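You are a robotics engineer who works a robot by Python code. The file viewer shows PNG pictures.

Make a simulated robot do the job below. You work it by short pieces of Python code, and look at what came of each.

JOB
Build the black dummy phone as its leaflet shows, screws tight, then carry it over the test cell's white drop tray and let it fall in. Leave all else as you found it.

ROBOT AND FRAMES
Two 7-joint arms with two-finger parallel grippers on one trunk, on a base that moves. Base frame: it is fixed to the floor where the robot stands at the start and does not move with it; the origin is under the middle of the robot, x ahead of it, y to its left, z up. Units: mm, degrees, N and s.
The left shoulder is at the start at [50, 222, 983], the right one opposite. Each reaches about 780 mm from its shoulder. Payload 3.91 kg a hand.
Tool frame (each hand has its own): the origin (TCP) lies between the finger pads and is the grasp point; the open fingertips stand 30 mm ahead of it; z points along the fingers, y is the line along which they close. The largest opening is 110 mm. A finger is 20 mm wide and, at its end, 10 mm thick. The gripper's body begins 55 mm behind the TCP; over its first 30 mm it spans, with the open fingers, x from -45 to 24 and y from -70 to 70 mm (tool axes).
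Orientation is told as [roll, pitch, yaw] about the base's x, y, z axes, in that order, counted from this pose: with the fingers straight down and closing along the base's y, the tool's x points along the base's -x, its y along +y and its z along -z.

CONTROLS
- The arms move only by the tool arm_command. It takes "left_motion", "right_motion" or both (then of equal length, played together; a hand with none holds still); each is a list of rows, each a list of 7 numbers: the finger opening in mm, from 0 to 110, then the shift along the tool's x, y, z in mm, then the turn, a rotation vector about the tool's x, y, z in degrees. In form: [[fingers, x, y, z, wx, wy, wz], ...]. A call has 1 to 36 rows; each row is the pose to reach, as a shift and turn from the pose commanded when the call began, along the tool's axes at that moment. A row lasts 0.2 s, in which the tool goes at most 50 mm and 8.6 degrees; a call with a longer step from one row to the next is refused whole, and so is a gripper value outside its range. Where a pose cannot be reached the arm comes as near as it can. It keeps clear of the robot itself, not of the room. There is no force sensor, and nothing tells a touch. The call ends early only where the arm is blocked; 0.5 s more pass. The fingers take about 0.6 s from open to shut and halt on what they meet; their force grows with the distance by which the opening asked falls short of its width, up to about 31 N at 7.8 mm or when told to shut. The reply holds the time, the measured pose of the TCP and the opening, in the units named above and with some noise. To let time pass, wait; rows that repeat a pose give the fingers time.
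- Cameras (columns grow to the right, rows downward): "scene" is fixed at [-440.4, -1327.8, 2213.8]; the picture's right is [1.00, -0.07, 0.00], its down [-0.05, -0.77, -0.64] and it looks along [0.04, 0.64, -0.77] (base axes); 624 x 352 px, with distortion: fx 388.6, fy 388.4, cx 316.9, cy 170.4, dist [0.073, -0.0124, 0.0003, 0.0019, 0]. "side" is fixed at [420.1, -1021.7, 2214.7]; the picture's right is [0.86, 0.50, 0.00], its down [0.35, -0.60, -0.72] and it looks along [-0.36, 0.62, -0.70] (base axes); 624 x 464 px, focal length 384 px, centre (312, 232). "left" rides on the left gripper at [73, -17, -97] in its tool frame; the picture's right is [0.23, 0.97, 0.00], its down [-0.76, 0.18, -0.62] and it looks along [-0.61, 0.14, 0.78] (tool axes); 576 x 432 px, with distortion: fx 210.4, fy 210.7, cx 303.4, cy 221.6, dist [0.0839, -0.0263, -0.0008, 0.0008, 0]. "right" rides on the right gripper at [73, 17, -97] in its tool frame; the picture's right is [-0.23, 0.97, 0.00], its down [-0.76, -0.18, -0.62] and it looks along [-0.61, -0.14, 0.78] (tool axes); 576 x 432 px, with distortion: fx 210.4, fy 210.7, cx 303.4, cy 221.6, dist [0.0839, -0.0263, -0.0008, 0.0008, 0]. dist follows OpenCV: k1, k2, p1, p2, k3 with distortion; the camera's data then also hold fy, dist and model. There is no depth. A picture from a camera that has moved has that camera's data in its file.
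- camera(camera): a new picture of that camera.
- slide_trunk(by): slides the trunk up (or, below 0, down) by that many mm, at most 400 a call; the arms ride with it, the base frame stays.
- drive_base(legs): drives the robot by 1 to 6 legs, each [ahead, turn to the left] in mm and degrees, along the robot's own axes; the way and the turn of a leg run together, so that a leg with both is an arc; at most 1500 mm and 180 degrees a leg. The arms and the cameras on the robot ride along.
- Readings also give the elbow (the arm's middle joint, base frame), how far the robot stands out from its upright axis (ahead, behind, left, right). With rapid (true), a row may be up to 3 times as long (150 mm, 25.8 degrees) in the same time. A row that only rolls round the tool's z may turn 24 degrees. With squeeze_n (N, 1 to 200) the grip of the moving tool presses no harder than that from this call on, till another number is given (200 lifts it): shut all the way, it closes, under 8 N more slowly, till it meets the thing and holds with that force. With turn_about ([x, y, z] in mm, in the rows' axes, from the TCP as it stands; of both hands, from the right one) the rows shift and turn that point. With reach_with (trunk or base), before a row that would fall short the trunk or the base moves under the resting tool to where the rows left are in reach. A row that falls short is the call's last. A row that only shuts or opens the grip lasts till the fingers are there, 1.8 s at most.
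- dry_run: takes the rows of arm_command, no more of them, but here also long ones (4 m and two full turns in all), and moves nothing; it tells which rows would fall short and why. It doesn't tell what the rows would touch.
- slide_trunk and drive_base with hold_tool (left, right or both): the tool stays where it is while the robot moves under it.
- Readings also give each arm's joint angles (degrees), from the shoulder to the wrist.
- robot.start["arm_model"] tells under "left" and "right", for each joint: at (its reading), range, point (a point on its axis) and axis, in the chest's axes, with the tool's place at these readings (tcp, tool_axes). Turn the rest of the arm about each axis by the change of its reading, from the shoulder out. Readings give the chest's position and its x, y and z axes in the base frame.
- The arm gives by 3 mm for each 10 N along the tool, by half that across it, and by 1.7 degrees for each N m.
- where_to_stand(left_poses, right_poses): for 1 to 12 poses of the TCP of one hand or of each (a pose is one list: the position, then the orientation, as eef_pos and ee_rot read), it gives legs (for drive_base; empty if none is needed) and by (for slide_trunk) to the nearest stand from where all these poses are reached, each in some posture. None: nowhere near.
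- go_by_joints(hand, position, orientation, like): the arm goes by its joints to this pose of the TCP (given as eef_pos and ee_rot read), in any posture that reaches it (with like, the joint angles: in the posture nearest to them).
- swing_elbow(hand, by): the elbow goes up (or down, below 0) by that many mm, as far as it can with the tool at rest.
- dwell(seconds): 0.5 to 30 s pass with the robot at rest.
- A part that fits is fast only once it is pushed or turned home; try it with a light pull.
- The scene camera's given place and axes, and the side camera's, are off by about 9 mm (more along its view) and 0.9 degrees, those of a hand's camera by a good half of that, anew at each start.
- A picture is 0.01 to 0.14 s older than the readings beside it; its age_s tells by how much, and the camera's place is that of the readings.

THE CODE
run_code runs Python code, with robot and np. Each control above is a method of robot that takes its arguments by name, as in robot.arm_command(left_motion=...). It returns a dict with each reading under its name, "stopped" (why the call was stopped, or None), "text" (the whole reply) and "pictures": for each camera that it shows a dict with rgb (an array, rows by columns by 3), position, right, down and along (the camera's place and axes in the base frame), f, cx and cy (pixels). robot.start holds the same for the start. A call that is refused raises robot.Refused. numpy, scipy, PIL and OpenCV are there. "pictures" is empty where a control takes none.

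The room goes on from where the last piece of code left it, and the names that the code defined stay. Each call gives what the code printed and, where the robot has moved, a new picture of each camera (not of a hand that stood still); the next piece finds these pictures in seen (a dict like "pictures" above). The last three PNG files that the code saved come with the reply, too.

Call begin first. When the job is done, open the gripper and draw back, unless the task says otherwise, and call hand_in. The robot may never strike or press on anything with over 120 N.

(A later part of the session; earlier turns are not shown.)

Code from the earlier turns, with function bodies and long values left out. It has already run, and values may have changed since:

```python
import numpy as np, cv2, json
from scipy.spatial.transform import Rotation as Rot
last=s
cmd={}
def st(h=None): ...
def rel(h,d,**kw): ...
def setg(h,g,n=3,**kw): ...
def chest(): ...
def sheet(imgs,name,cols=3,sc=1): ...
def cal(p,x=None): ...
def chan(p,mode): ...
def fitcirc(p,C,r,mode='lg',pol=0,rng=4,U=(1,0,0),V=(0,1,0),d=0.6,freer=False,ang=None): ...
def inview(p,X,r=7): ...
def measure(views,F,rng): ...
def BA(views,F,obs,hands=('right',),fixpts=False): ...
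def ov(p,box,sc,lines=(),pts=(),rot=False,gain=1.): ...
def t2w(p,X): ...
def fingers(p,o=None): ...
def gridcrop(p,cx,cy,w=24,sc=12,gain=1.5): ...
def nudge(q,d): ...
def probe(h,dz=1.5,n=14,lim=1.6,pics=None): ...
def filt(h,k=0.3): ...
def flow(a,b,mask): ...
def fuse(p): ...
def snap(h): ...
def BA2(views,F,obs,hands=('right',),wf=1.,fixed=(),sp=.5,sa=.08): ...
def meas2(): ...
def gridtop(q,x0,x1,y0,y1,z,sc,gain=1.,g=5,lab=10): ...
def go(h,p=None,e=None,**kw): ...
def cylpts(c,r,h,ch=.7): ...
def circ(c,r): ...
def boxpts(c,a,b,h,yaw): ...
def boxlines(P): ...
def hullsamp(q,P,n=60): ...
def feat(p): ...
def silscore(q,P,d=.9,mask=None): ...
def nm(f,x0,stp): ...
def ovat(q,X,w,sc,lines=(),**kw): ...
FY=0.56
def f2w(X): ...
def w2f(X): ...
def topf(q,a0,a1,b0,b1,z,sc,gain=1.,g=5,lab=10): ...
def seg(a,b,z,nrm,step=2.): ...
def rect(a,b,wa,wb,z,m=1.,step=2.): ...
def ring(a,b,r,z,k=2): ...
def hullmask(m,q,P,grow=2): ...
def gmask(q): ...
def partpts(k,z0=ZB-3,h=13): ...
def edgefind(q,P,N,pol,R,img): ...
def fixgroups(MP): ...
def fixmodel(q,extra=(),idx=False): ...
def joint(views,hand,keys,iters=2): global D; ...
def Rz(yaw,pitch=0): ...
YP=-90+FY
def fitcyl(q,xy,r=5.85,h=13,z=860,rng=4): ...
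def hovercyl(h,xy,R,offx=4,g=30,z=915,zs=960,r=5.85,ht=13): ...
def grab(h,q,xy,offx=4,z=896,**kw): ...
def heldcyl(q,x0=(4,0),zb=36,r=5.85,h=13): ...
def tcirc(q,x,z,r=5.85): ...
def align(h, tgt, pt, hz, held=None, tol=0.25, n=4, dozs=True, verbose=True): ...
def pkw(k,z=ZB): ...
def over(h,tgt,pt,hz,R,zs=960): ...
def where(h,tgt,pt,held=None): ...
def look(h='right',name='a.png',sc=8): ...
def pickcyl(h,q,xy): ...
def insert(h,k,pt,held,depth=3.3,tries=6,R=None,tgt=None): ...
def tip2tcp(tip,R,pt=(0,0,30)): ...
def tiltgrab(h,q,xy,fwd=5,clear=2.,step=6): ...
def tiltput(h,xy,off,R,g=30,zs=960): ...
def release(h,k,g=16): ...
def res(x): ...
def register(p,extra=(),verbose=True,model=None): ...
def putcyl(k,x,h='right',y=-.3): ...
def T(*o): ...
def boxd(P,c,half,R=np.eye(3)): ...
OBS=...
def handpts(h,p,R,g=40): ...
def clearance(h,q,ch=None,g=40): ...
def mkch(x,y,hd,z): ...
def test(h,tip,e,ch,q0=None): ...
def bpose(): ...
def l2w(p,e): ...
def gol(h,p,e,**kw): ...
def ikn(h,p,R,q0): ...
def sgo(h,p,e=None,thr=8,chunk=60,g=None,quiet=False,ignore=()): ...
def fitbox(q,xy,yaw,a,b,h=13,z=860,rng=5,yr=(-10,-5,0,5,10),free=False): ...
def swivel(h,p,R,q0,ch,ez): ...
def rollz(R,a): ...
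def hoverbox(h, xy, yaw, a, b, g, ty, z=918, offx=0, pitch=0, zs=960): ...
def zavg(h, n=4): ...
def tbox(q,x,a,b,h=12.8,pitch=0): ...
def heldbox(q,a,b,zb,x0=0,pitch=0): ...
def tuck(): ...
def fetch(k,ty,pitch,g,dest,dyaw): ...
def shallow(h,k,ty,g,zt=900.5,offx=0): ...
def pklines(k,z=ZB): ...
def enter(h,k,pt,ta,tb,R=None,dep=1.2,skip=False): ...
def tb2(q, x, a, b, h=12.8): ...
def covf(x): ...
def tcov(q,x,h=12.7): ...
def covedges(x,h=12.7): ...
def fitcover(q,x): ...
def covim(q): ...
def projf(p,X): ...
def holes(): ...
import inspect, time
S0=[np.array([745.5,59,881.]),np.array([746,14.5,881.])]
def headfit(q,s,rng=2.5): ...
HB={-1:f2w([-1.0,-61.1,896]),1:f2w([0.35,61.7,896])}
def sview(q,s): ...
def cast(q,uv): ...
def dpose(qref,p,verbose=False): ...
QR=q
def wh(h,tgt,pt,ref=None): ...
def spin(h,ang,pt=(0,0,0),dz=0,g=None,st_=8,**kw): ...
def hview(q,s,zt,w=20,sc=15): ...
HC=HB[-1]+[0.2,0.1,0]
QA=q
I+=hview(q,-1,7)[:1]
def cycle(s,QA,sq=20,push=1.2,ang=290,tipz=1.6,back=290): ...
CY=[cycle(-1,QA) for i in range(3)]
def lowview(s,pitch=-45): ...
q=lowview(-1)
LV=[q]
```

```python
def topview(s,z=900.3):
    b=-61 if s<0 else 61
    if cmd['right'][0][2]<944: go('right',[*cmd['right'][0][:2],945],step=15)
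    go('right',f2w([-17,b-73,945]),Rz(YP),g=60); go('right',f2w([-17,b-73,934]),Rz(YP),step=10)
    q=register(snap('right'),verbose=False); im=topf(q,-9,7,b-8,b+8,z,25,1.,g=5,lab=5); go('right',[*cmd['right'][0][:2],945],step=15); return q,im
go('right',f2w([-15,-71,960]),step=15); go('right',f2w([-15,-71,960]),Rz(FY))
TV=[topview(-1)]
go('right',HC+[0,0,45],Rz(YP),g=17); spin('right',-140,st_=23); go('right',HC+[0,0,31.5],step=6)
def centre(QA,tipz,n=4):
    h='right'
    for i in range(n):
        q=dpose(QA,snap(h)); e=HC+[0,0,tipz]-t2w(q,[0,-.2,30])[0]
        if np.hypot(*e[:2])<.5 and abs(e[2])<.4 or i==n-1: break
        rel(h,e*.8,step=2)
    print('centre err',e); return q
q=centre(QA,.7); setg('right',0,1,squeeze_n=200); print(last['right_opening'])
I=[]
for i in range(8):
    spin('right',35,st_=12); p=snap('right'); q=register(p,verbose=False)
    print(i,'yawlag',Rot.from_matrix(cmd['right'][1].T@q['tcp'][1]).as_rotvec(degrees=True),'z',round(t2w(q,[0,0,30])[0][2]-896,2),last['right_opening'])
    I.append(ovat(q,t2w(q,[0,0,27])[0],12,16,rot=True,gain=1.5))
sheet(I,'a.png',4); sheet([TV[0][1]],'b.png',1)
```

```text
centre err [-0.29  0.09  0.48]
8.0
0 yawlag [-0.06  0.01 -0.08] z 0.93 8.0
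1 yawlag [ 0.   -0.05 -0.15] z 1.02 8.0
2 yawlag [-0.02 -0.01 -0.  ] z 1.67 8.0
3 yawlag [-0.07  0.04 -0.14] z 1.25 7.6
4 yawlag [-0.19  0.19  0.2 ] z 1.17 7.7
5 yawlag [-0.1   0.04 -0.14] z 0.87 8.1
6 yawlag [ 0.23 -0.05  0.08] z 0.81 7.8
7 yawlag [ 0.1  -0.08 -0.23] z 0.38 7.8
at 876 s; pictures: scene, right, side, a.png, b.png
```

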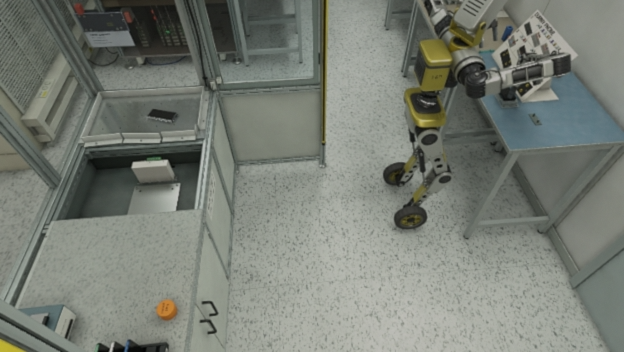

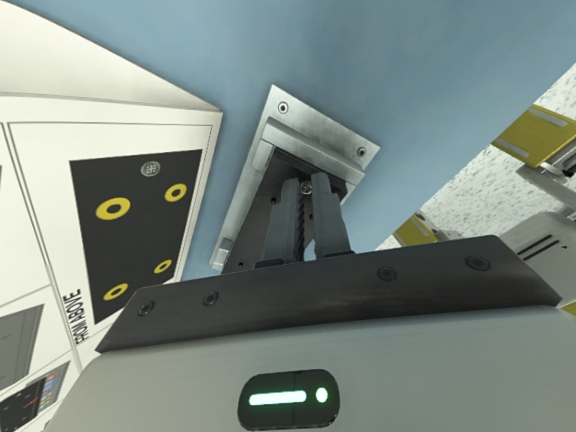

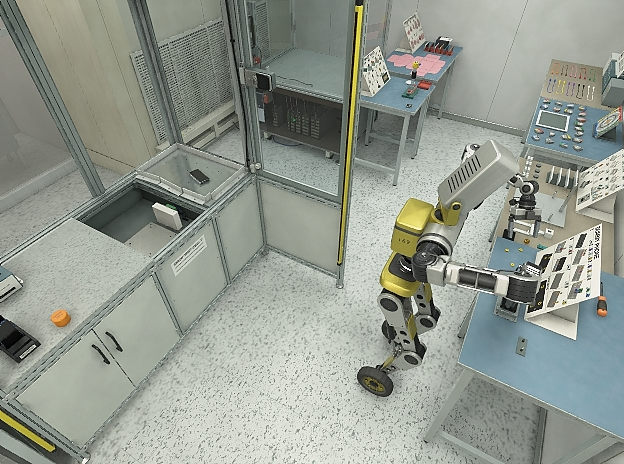

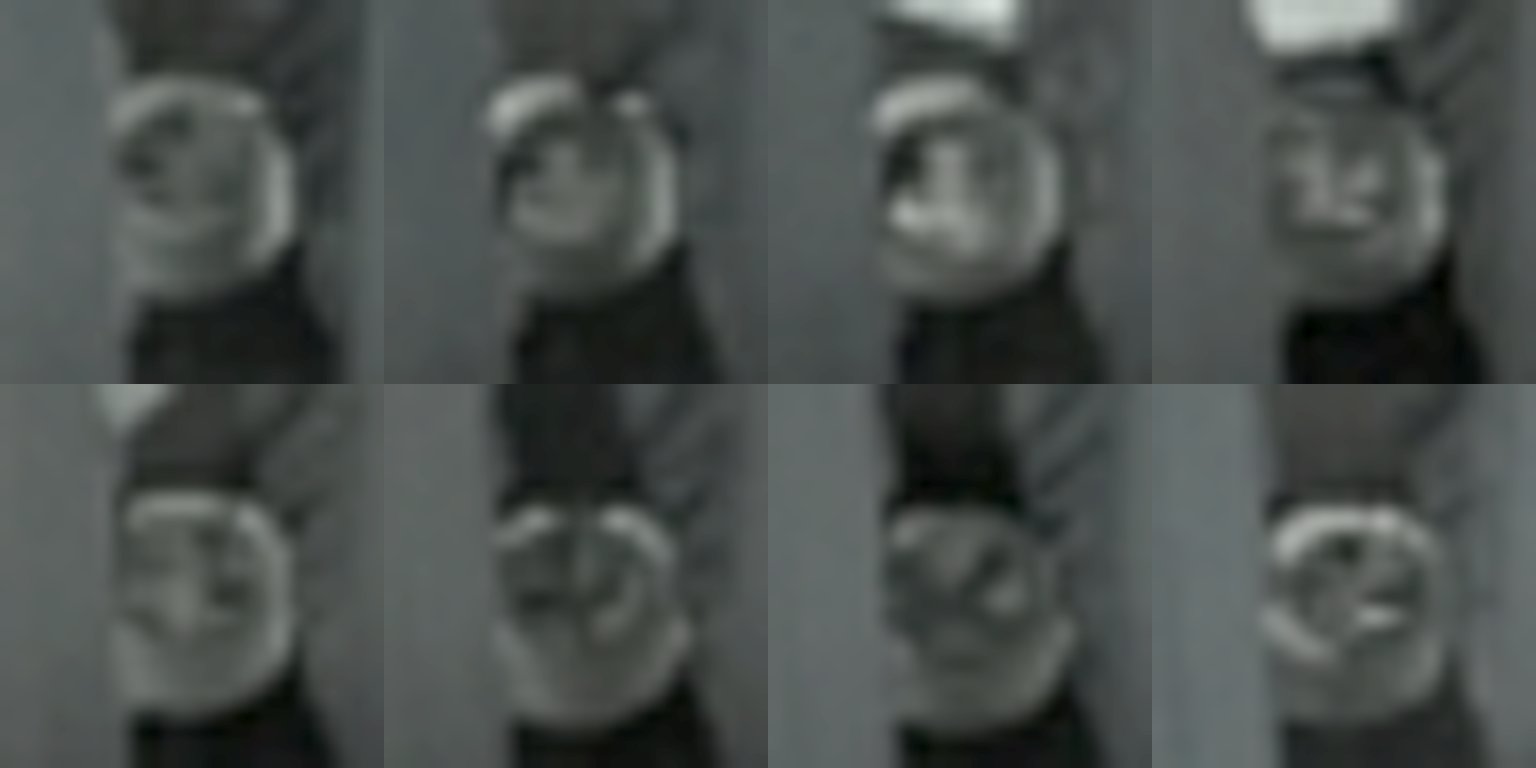

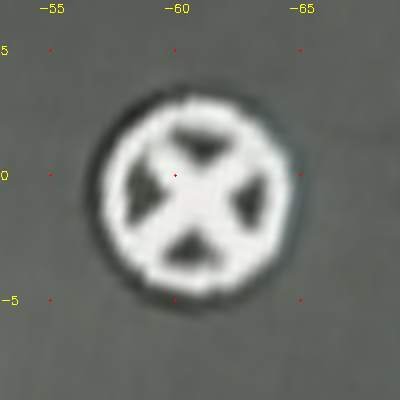

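```python
setg('right',18,1); rel('right',[0,0,20],step=10); spin('right',-140,st_=23); filt('right')
TV.append(topview(-1))
# second try: 40 deg more
go('right',HC+[0,0,45],Rz(YP),g=17); go('right',HC+[0,0,31.5],step=6)
q=centre(QR,.6); setg('right',0,1); spin('right',40,st_=8); print(last['right_opening']); setg('right',18,1); rel('right',[0,0,20],step=10); spin('right',-40,st_=23)
TV.append(topview(-1))
go('right',f2w([-15,-71,960]),Rz(FY)); q=lowview(-1); LV.append(q)
sheet([t[1] for t in TV],'a.png',3); sheet([hview(x,-1,4.5,24,13)[1] for x in LV],'b.png',2)
```

```text
centre err [ 0.2   0.11 -0.17]
7.9
reg [ 0.07  0.03 -0.24  0.02  0.01 -0.02 -0.35  0.06] n 63 mad 0.1 tcp [652.65 164.94 932.16]
at 896 s; pictures: scene, right, side, a.png, b.png
```

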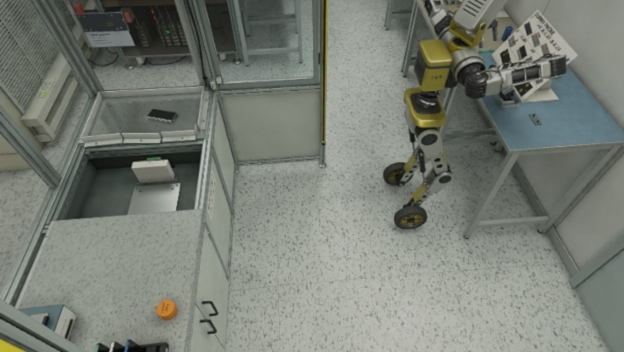

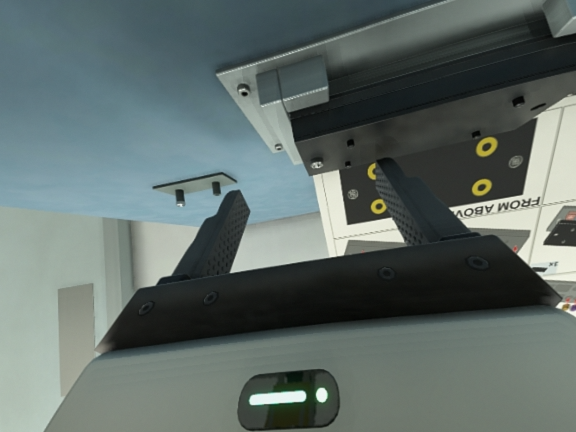

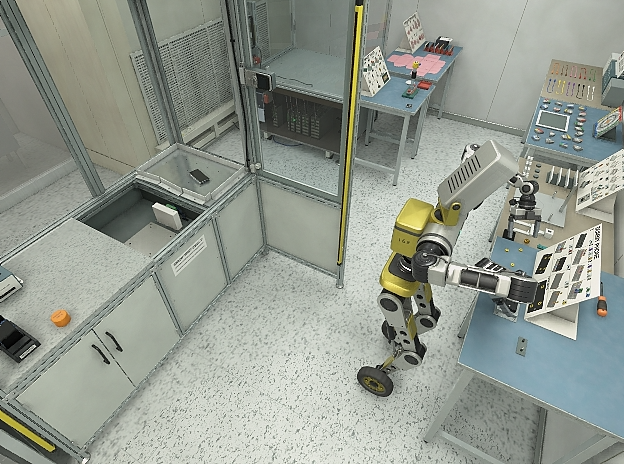

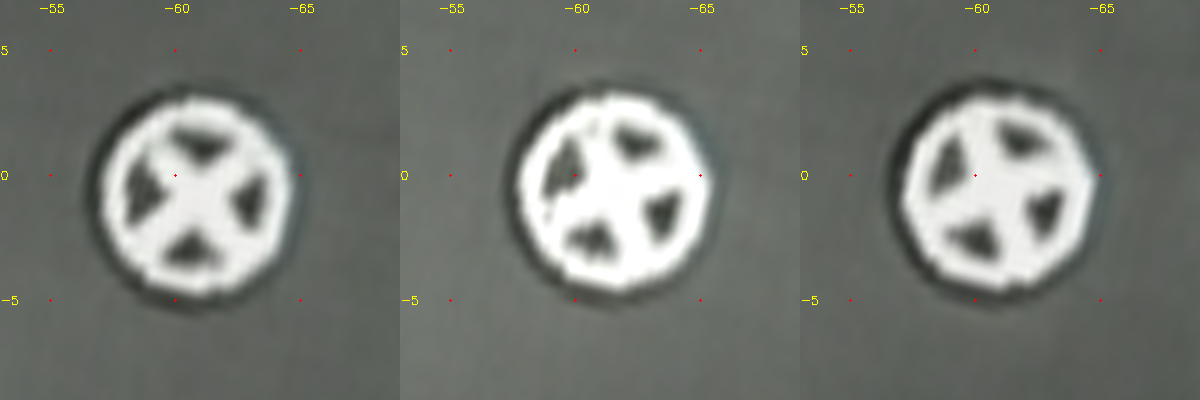

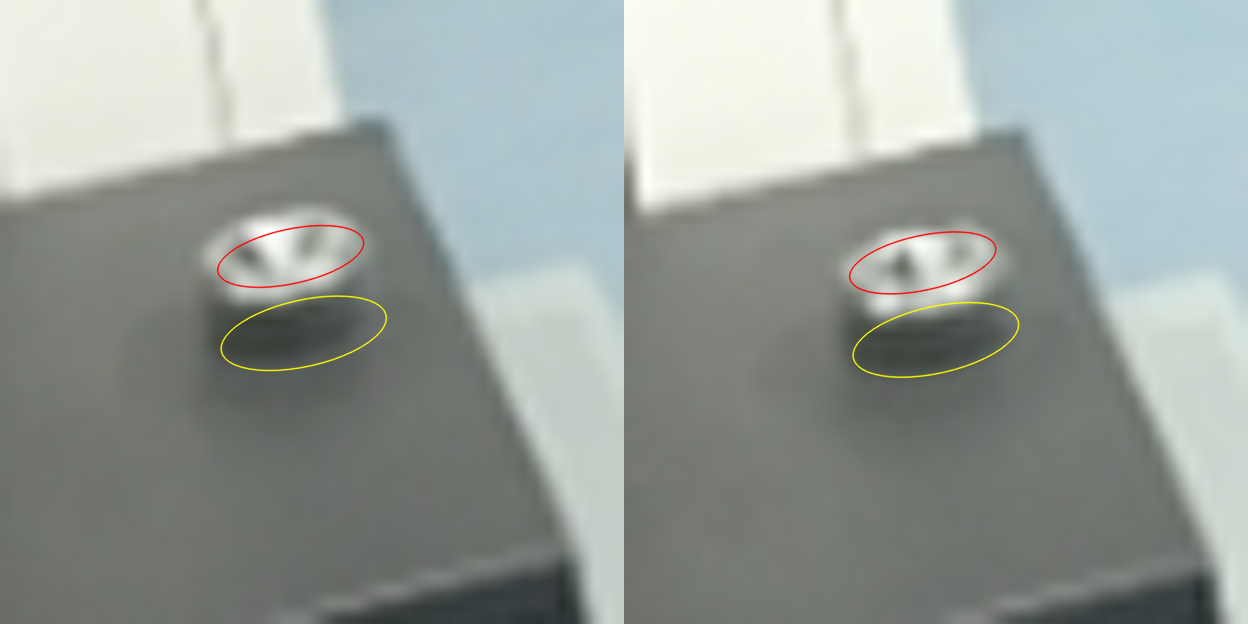

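```python
go('right',f2w([-15,-71,965]),step=15); go('right',[700,60,965],Rz(0,0),g=24)
go('right',[746,14.5,935],Rz(0,0)); go('right',[746,14.5,914],step=8)
for zt in(909.5,906.8):
    q=cal(snap('right')); c,sc_,r=fitcirc(q,S0[1],2.9,'g',-1,2.5); d=c-t2w(q,[0,-.2,30])[0]; print(c,sc_,d,q['tcp'][0])
    rel('right',[d[0]*.7,d[1]*.7,zt-cmd['right'][0][2]],step=2)
q=cal(snap('right')); c,sc_,r=fitcirc(q,S0[1],2.9,'g',-1,2.5); print(c,sc_,c-t2w(q,[0,-.2,30])[0],q['tcp'][0])
sheet([ovat(q,S0[1],24,14,[(tcirc(q,[0,-.2],26,4.3),(0,255,0))],rot=True,gain=1.3)],'a.png',1)
```

```text
[746.43  14.   881.  ] 4.2652339246018895 [ 1.72  0.08 -3.78] [744.63  14.17 914.78]
[745.67  14.97 881.  ] 3.955476025282663 [-0.94  0.87  1.87] [746.5   14.36 909.13]
[746.8  14.6 881. ] 4.866301127251886 [0.36 0.4  4.32] [746.33  14.49 906.68]
at 902 s; pictures: scene, right, side, a.png
```

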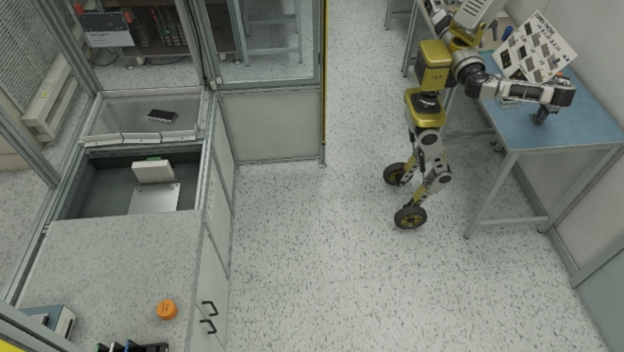

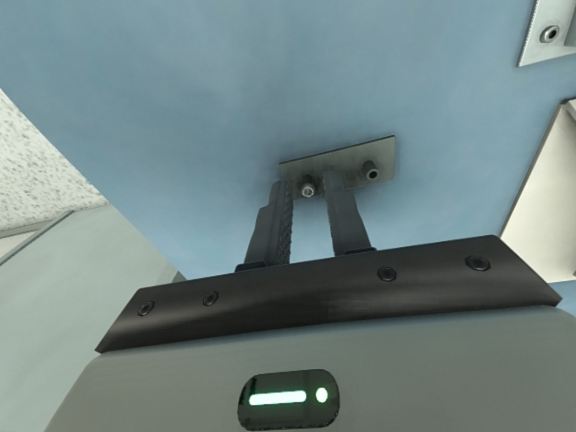

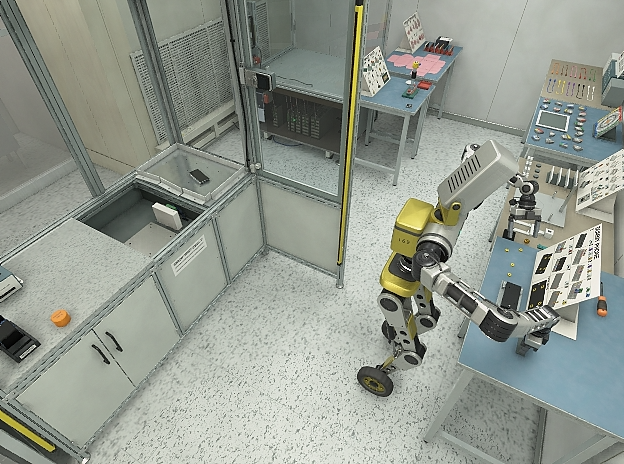

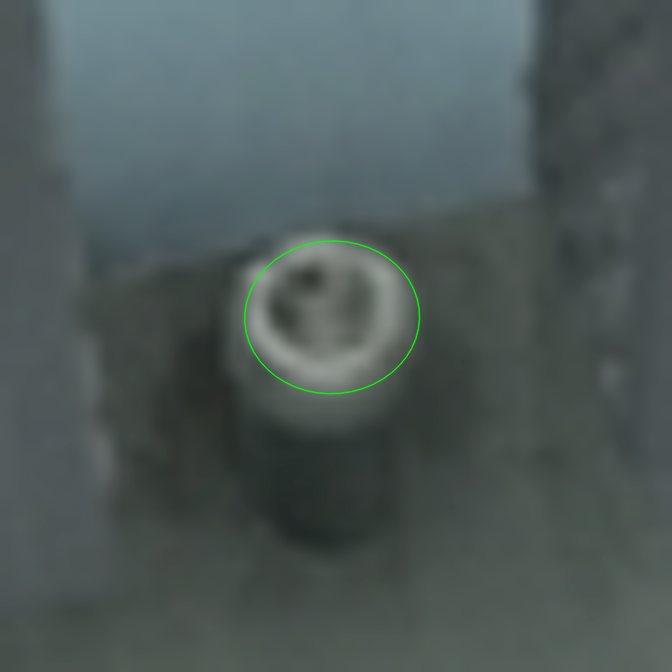

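```python
setg('right',0,2,squeeze_n=15); print(last['right_opening'])
rel('right',[0,0.2,6],step=2); rel('right',[0,0,24],step=4); print(last['right_opening'])
q=cal(snap('right')); I=[ovat(q,t2w(q,[0,0,32])[0],22,14,[(tcirc(q,[0,0],26,4.3),(0,255,0))],rot=True,gain=1.3)]
go('right',[720,40,960]); go('right',f2w([-17,61-73,955]),Rz(YP),step=25); q=register(snap('right')); I.append(topf(q,-12,12,49,73,896,25,1.6,g=5,lab=5))
sheet(I,'a.png',2); st('right')
```

```text
8.1
8.1
reg [-0.53 -0.07 -0.46 -0.    0.02 -0.01 -0.31  0.07] n 68 mad 0.1 tcp [645.37 223.8  954.81]
right pos [646.9 224.6 955.7] rot [ -0.1   0.1 -89.5] open 8.1 cmd [646.77 223.92 955.21] J [ 108.5   -0.6 -116.3   94.5  -71.6   63.5   -3.9] elb [ 612.   -37.3 1268.1]
at 910 s; pictures: scene, right, side, a.png
```

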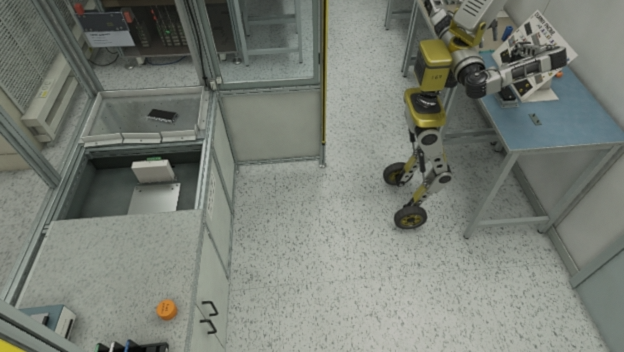

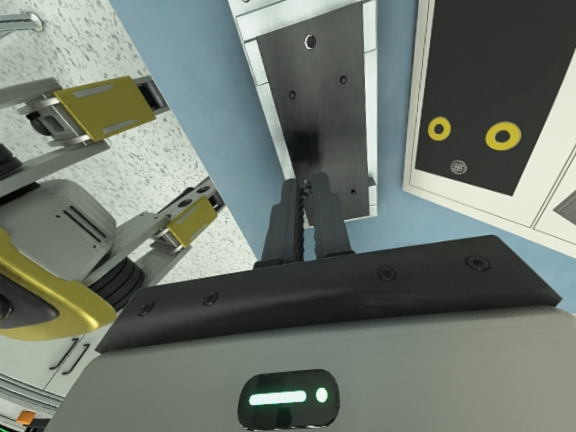

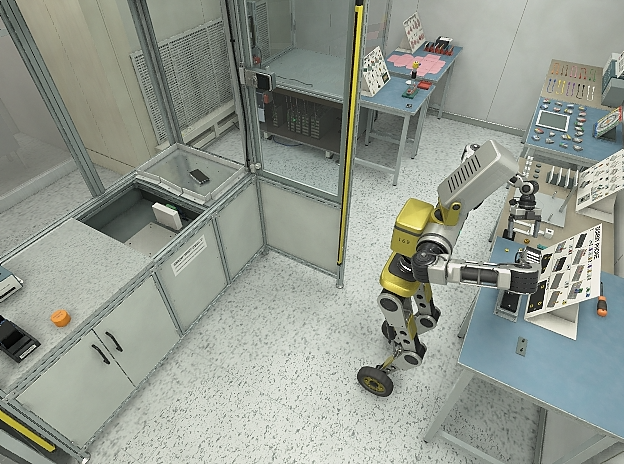

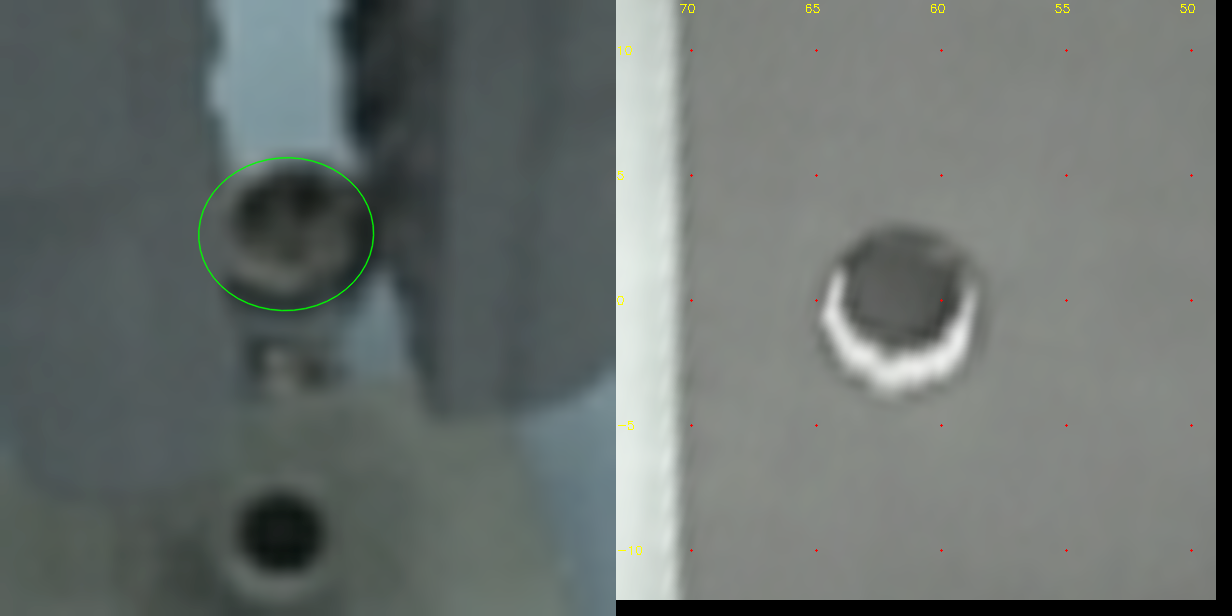

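```python
SPT=np.array([0.0,-0.3,39.3]); HB[1]=f2w([0.35,61.6,896])
over('right',HB[1],SPT,3.0,Rz(YP),zs=950); st('right')
QR2=register(snap('right')); q=QR2
for hz in(1.5,0.5,-0.7):
    e=HB[1]+[0,0,hz]-t2w(q,SPT)[0]; rel('right',e*[.7,.7,1],step=1); q,e=wh('right',HB[1],SPT,QR2)
I=sview(q,1)[1:]; lag0=e[2]-(cmd['right'][0][2]-39.3-896)
for i in range(8):
    rel('right',[-e[0]*.3,-e[1]*.3,-1.1],step=.6); q,e=wh('right',HB[1],SPT,QR2)
    if e[2]-(cmd['right'][0][2]-39.3-896)>lag0+1.6: break
sheet(I+sview(q,1),'a.png',3,sc=.8)
```

```text
right pos [664.7 298.4 935.4] rot [  0.    0.  -89.5] open 8.1 cmd [663.96 297.7  937.43] J [ 101.7  -14.1 -114.8   73.7  -69.9   67.6   -9.2] elb [ 605.4   33.8 1232.8]
reg [-0.4  -0.38  0.43 -0.01  0.01  0.   -0.32  0.09] n 86 mad 0.07 tcp [664.06 297.19 936.77]
  at [ 0.2  -0.12  1.66] cmd [0.04 0.47 2.16] lag -0.5 read [ 0.61 -0.16 -0.97] [ -0.01  -0.01 -89.48] 8.1
  at [ 0.16 -0.06  1.75] cmd [-0.1   0.55  1.  ] lag 0.75 read [ 0.65 -0.19  0.38] [  0.08  -0.03 -89.49] 8.1
  at [ 0.26 -1.11 -0.73] cmd [-0.21  0.59 -1.45] lag 0.72 read [ 0.52 -0.83  0.13] [ -0.04   0.   -89.53] 8.1
  at [-0.56 -0.3  -1.9 ] cmd [-0.28  0.93 -2.55] lag 0.65 read [-0.75 -1.15  1.03] [ -0.02   0.01 -89.5 ] 8.1
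  at [-0.55  0.69 -3.53] cmd [-0.12  1.02 -3.65] lag 0.12 read [-0.14  0.2   0.62] [  0.06   0.01 -89.44] 8.1
  at [ 0.19  0.26 -4.04] cmd [ 0.05  0.81 -4.75] lag 0.71 read [-0.04 -0.95  1.44] [ -0.04   0.01 -89.43] 8.1
  at [ 0.19  0.32 -4.16] cmd [-0.01  0.73 -5.85] lag 1.69 read [ 0.02 -0.82  2.45] [ -0.04  -0.   -89.48] 8.1
  at [ 0.01  0.09 -6.13] cmd [-0.07  0.64 -6.95] lag 0.82 read [ 0.43 -0.57  1.43] [  0.     0.   -89.45] 8.1
  at [-0.17 -0.16 -7.26] cmd [-0.07  0.61 -8.05] lag 0.79 read [-0.79 -1.32  1.3 ] [  0.01  -0.01 -89.46] 8.1
  at [-0.17 -0.16 -7.25] cmd [-0.02  0.66 -9.15] lag 1.9 read [-0.91 -1.37  2.4 ] [  0.02  -0.03 -89.45] 8.1
  at [-0.17 -0.14 -7.33] cmd [  0.03   0.71 -10.25] lag 2.92 read [-0.93 -1.41  3.4 ] [ -0.03  -0.01 -89.42] 8.1
at 918 s; pictures: scene, right, side, a.png
```

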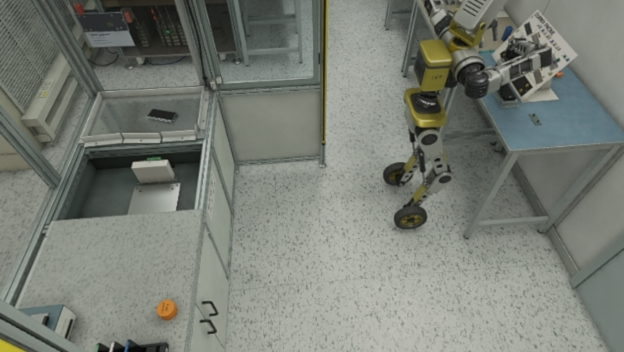

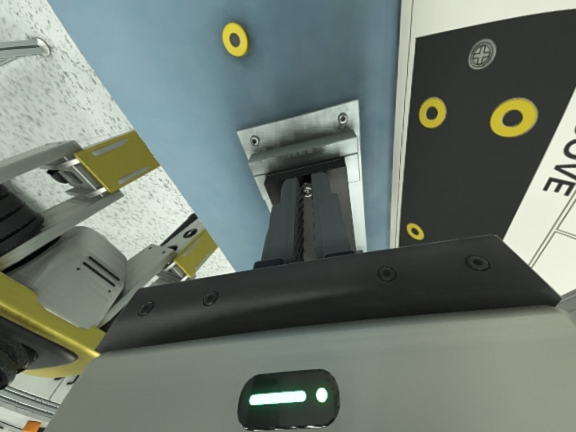

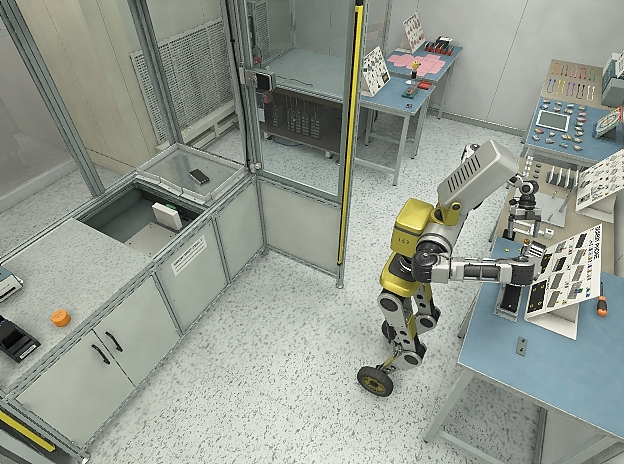

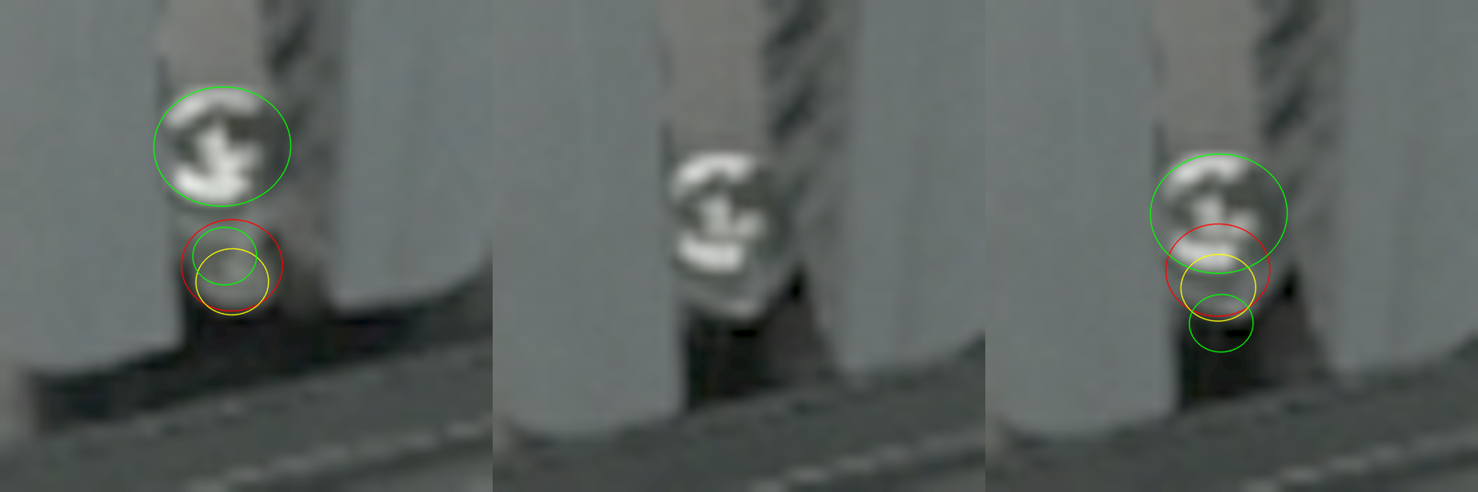

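```python
rel('right',[0,0,.7],step=.7)
spin('right',150,SPT); st('right')
HC=HB[1]+[-.1,-.1,0]
rel('right',[0,0,1.5],step=.8); setg('right',17,1); spin('right',-290,st_=23); filt('right'); st('right')
QB=register(snap('right')); q=centre(QB,1.5); setg('right',0,1,squeeze_n=20); rel('right',[0,0,-1.2],step=1.2); spin('right',290,st_=15); st('right')
CY=[cycle(1,QB,tipz=tz) for tz in(1.4,1.2)]
sheet([hview(QB,1,7)[1]]+[hview(c[0],1,7)[1] for c in CY],'a.png',3,sc=.8)
```

```text
right pos [663.7 296.6 928.2] rot [ -0.3  -0.5 120.4] open 8.1 cmd [663.12 297.96 925.75] J [ 103.7  -15.  -118.4   74.2  -66.3   63.8  140.1] elb [ 603.9   40.1 1235.8]
right pos [665.5 297.7 928. ] rot [ 0.1 -0.1 50.6] open 17.3 cmd [663.83 297.88 927.47] J [  91.2  -10.8 -103.2   73.6  -84.8   77.5 -146.8] elb [ 613.7   20.2 1181.6]
reg [-0.89 -0.58  0.31 -0.02  0.02 -0.03 -0.29  0.1 ] n 71 mad 0.2 tcp [663.52 297.32 928.46]
centre err [-0.48  0.11  0.03]
right pos [663.7 296.4 926.9] rot [ -0.1  -0.4 120.2] open 8.0 cmd [664.39 297.92 925.61] J [ 101.7  -14.9 -117.6   73.6  -68.5   64.5  140.7] elb [ 605.1   38.8 1231.6]
e [-0.12 -0.22  0.01] open 8.0 7.9 z0 1.23 z1 0.11 cmd -1.23 J 141.0 [605.9, 38.5, 1229.4]
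e [-0.28 -0.03 -0.43] open 8.0 8.0 z0 0.76 z1 0.48 cmd -0.85 J 141.4 [605.6, 35.2, 1225.4]
at 954 s; pictures: scene, right, side, a.png
```

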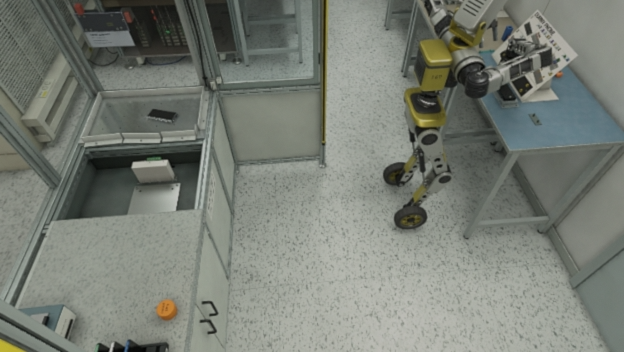

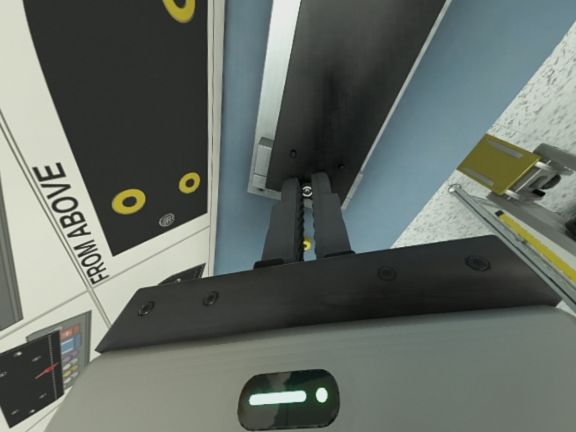

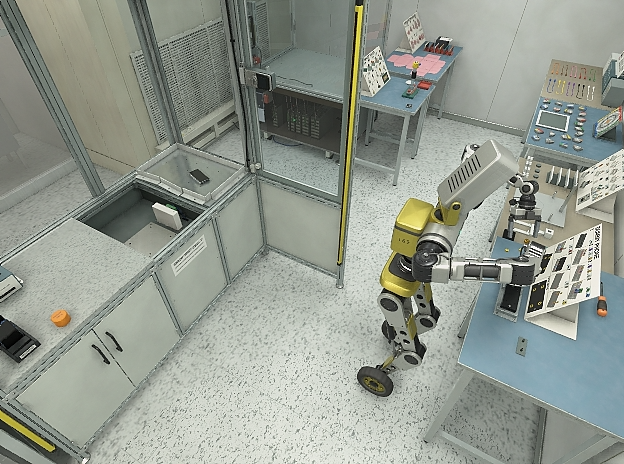

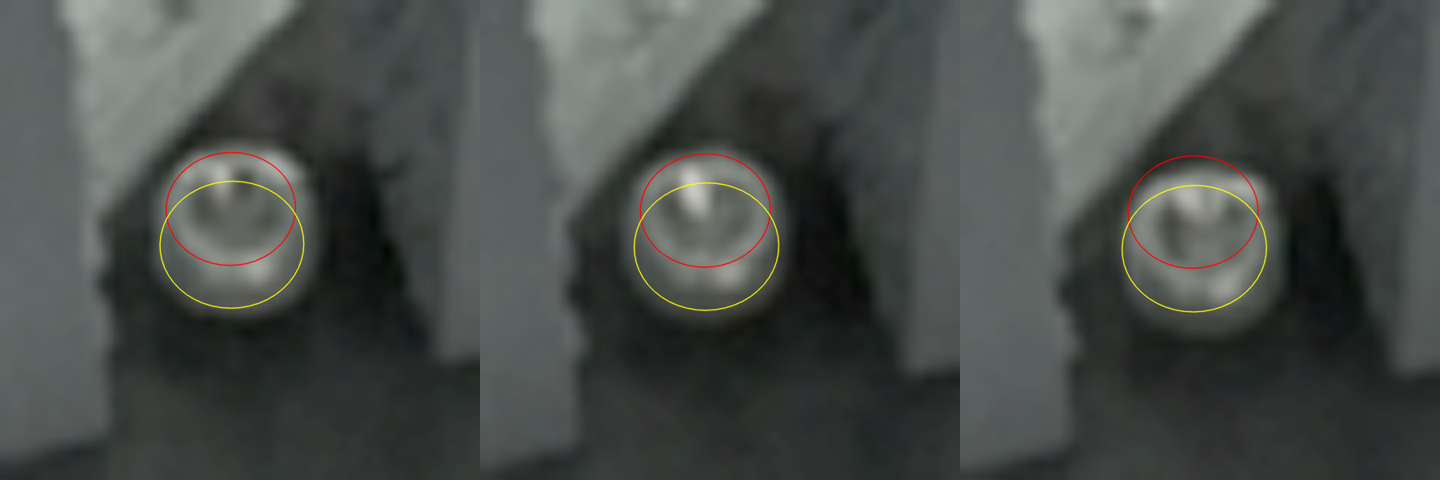

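```python
CY+=[cycle(1,QB,tipz=1.0,push=.6,sq=25),cycle(1,QB,tipz=.8,push=.2,sq=200)]
setg('right',18,1); rel('right',[0,0,20],step=10); spin('right',-150,st_=23); filt('right')
TW=[topview(1)]
go('right',HC+[0,0,45],Rz(YP),g=17); go('right',HC+[0,0,31.5],step=6)
q=centre(QR2,.6); setg('right',0,1); spin('right',40,st_=8); print(last['right_opening']); setg('right',18,1); rel('right',[0,0,20],step=10); spin('right',-40,st_=23)
TW.append(topview(1))
go('right',f2w([-15,51,960]),Rz(FY)); q=lowview(1); LV.append(q)
sheet([t[1] for t in TW],'a.png',3); sheet([hview(LV[1],-1,4.5,24,13)[1],hview(q,1,4.5,24,13)[1]],'b.png',2)
```

```text
e [ 0.33 -0.24 -0.45] open 8.0 7.9 z0 1.39 z1 0.59 cmd -0.4 J 141.6 [606.8, 35.1, 1224.9]
e [-0.32  0.08 -0.16] open 8.0 8.0 z0 0.86 z1 0.7 cmd -0.24 J 141.5 [607.8, 32.7, 1223.3]
centre err [-0.16  0.06 -0.42]
7.3
reg [-0.05 -0.3  -0.02  0.    0.   -0.01 -0.34  0.09] n 99 mad 0.14 tcp [651.37 286.23 931.19]
at 994 s; pictures: scene, right, side, a.png, b.png
```

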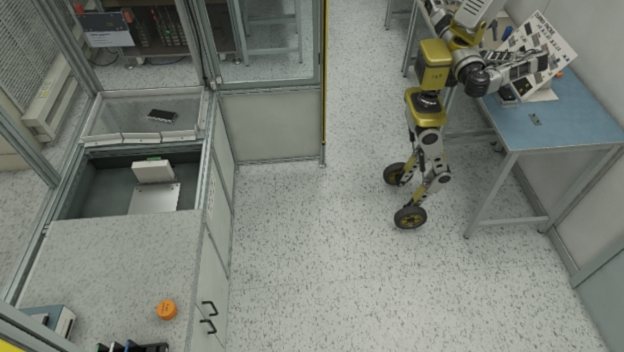

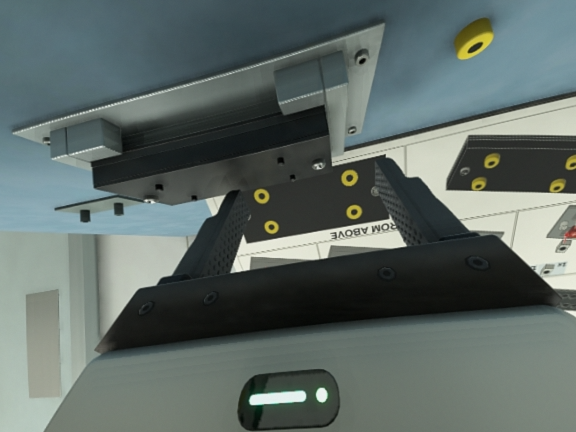

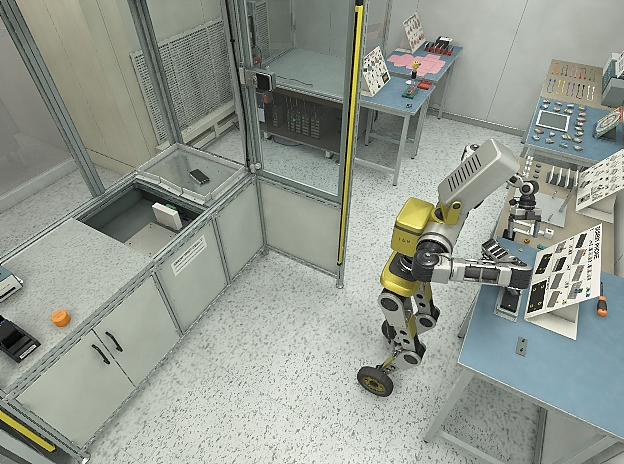

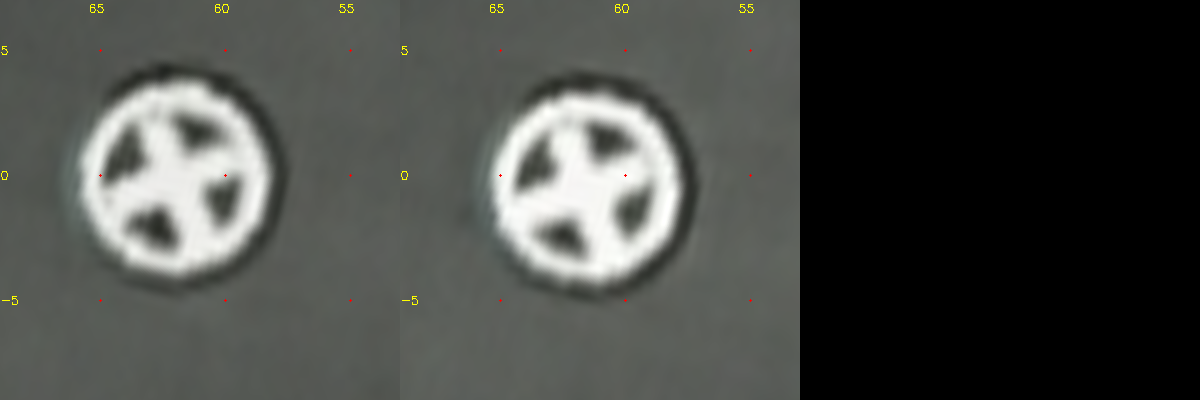

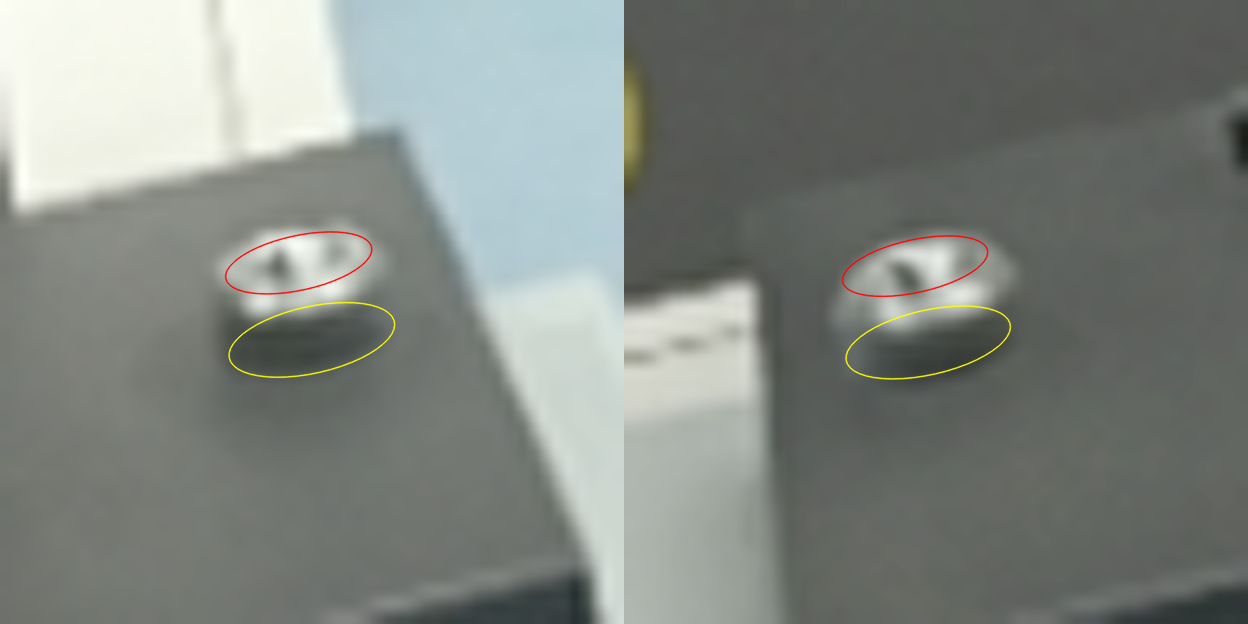

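```python
go('right',f2w([-25,40,975]),step=15); go('right',[620,150,1020],Rz(0,-15),g=70)
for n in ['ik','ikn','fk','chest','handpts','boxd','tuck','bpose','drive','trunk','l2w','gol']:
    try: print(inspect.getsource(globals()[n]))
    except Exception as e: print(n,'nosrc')
print(OBS); print(chest(), bpose()); print(last['text'])
```

```text
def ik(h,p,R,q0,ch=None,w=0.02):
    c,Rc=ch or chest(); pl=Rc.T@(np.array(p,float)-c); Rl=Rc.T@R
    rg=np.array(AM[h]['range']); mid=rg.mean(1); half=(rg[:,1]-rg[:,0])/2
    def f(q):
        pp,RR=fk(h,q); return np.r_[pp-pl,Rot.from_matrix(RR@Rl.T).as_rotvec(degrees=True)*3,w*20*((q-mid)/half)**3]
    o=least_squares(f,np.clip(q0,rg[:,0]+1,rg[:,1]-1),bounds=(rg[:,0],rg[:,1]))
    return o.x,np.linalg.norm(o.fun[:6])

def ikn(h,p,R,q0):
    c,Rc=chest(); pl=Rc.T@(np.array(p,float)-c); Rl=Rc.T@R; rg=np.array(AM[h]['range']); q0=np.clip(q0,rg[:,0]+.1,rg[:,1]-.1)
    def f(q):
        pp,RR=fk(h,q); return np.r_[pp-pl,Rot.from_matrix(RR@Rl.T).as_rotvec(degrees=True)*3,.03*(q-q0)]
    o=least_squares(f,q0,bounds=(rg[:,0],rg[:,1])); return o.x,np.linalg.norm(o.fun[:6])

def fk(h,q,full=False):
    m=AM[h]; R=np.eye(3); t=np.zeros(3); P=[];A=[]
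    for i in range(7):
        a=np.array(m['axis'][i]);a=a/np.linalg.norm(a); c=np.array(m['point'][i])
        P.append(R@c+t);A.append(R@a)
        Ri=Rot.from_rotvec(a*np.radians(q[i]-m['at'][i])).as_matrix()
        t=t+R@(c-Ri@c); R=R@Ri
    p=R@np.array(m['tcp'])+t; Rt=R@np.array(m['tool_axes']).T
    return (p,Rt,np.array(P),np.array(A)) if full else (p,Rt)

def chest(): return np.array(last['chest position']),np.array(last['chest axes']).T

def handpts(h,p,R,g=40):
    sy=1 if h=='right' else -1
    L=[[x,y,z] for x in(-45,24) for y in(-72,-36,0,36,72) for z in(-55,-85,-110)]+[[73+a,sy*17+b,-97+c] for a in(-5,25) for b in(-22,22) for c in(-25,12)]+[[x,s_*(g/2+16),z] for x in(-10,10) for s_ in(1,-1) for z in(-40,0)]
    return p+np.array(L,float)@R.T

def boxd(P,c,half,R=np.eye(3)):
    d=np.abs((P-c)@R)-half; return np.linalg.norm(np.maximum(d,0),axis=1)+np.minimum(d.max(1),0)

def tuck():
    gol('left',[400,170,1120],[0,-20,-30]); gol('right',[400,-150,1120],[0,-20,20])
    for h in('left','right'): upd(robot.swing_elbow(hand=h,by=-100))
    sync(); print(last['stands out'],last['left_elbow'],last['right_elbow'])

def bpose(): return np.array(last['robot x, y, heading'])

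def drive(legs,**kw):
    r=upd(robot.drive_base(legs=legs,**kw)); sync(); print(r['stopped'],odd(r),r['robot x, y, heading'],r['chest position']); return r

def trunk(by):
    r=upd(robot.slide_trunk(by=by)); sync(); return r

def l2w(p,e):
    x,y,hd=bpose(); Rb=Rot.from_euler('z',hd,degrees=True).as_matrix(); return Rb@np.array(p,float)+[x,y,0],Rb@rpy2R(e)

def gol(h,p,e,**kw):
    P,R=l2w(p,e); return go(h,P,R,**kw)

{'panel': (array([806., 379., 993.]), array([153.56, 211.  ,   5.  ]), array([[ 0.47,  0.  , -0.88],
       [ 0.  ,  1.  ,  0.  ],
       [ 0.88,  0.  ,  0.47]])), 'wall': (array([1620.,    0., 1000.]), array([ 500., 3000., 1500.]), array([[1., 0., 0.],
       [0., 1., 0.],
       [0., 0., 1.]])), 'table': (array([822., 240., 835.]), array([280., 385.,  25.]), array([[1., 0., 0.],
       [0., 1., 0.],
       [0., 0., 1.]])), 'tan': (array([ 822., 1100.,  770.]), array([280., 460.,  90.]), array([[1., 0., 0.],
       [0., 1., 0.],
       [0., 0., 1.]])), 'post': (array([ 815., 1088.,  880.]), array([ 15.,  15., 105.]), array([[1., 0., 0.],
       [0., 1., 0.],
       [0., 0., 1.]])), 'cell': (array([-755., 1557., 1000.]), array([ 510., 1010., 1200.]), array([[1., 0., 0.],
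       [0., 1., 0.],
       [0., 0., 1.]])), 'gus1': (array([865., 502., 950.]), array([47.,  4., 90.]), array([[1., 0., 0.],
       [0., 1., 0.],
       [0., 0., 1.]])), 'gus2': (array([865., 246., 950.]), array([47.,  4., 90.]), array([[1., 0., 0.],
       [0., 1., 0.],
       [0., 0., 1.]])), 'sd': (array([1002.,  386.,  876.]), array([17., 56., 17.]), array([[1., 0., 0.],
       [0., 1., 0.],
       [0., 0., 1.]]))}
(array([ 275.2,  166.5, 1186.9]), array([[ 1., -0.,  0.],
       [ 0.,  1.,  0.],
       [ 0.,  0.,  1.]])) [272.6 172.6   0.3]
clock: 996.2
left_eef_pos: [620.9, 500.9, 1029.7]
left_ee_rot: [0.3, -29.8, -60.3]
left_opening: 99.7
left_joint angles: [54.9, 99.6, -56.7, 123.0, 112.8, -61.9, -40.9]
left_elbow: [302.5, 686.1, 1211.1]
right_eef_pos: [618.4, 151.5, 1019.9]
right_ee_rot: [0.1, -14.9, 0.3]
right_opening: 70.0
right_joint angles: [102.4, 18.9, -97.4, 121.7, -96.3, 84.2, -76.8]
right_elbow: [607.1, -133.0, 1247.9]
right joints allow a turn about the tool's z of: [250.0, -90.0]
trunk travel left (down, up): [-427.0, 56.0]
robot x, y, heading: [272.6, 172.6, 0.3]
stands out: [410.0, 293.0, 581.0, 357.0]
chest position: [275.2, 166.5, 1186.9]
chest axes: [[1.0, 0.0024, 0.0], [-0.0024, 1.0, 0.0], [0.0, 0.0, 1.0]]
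at 996 s; pictures: scene, right, side
```

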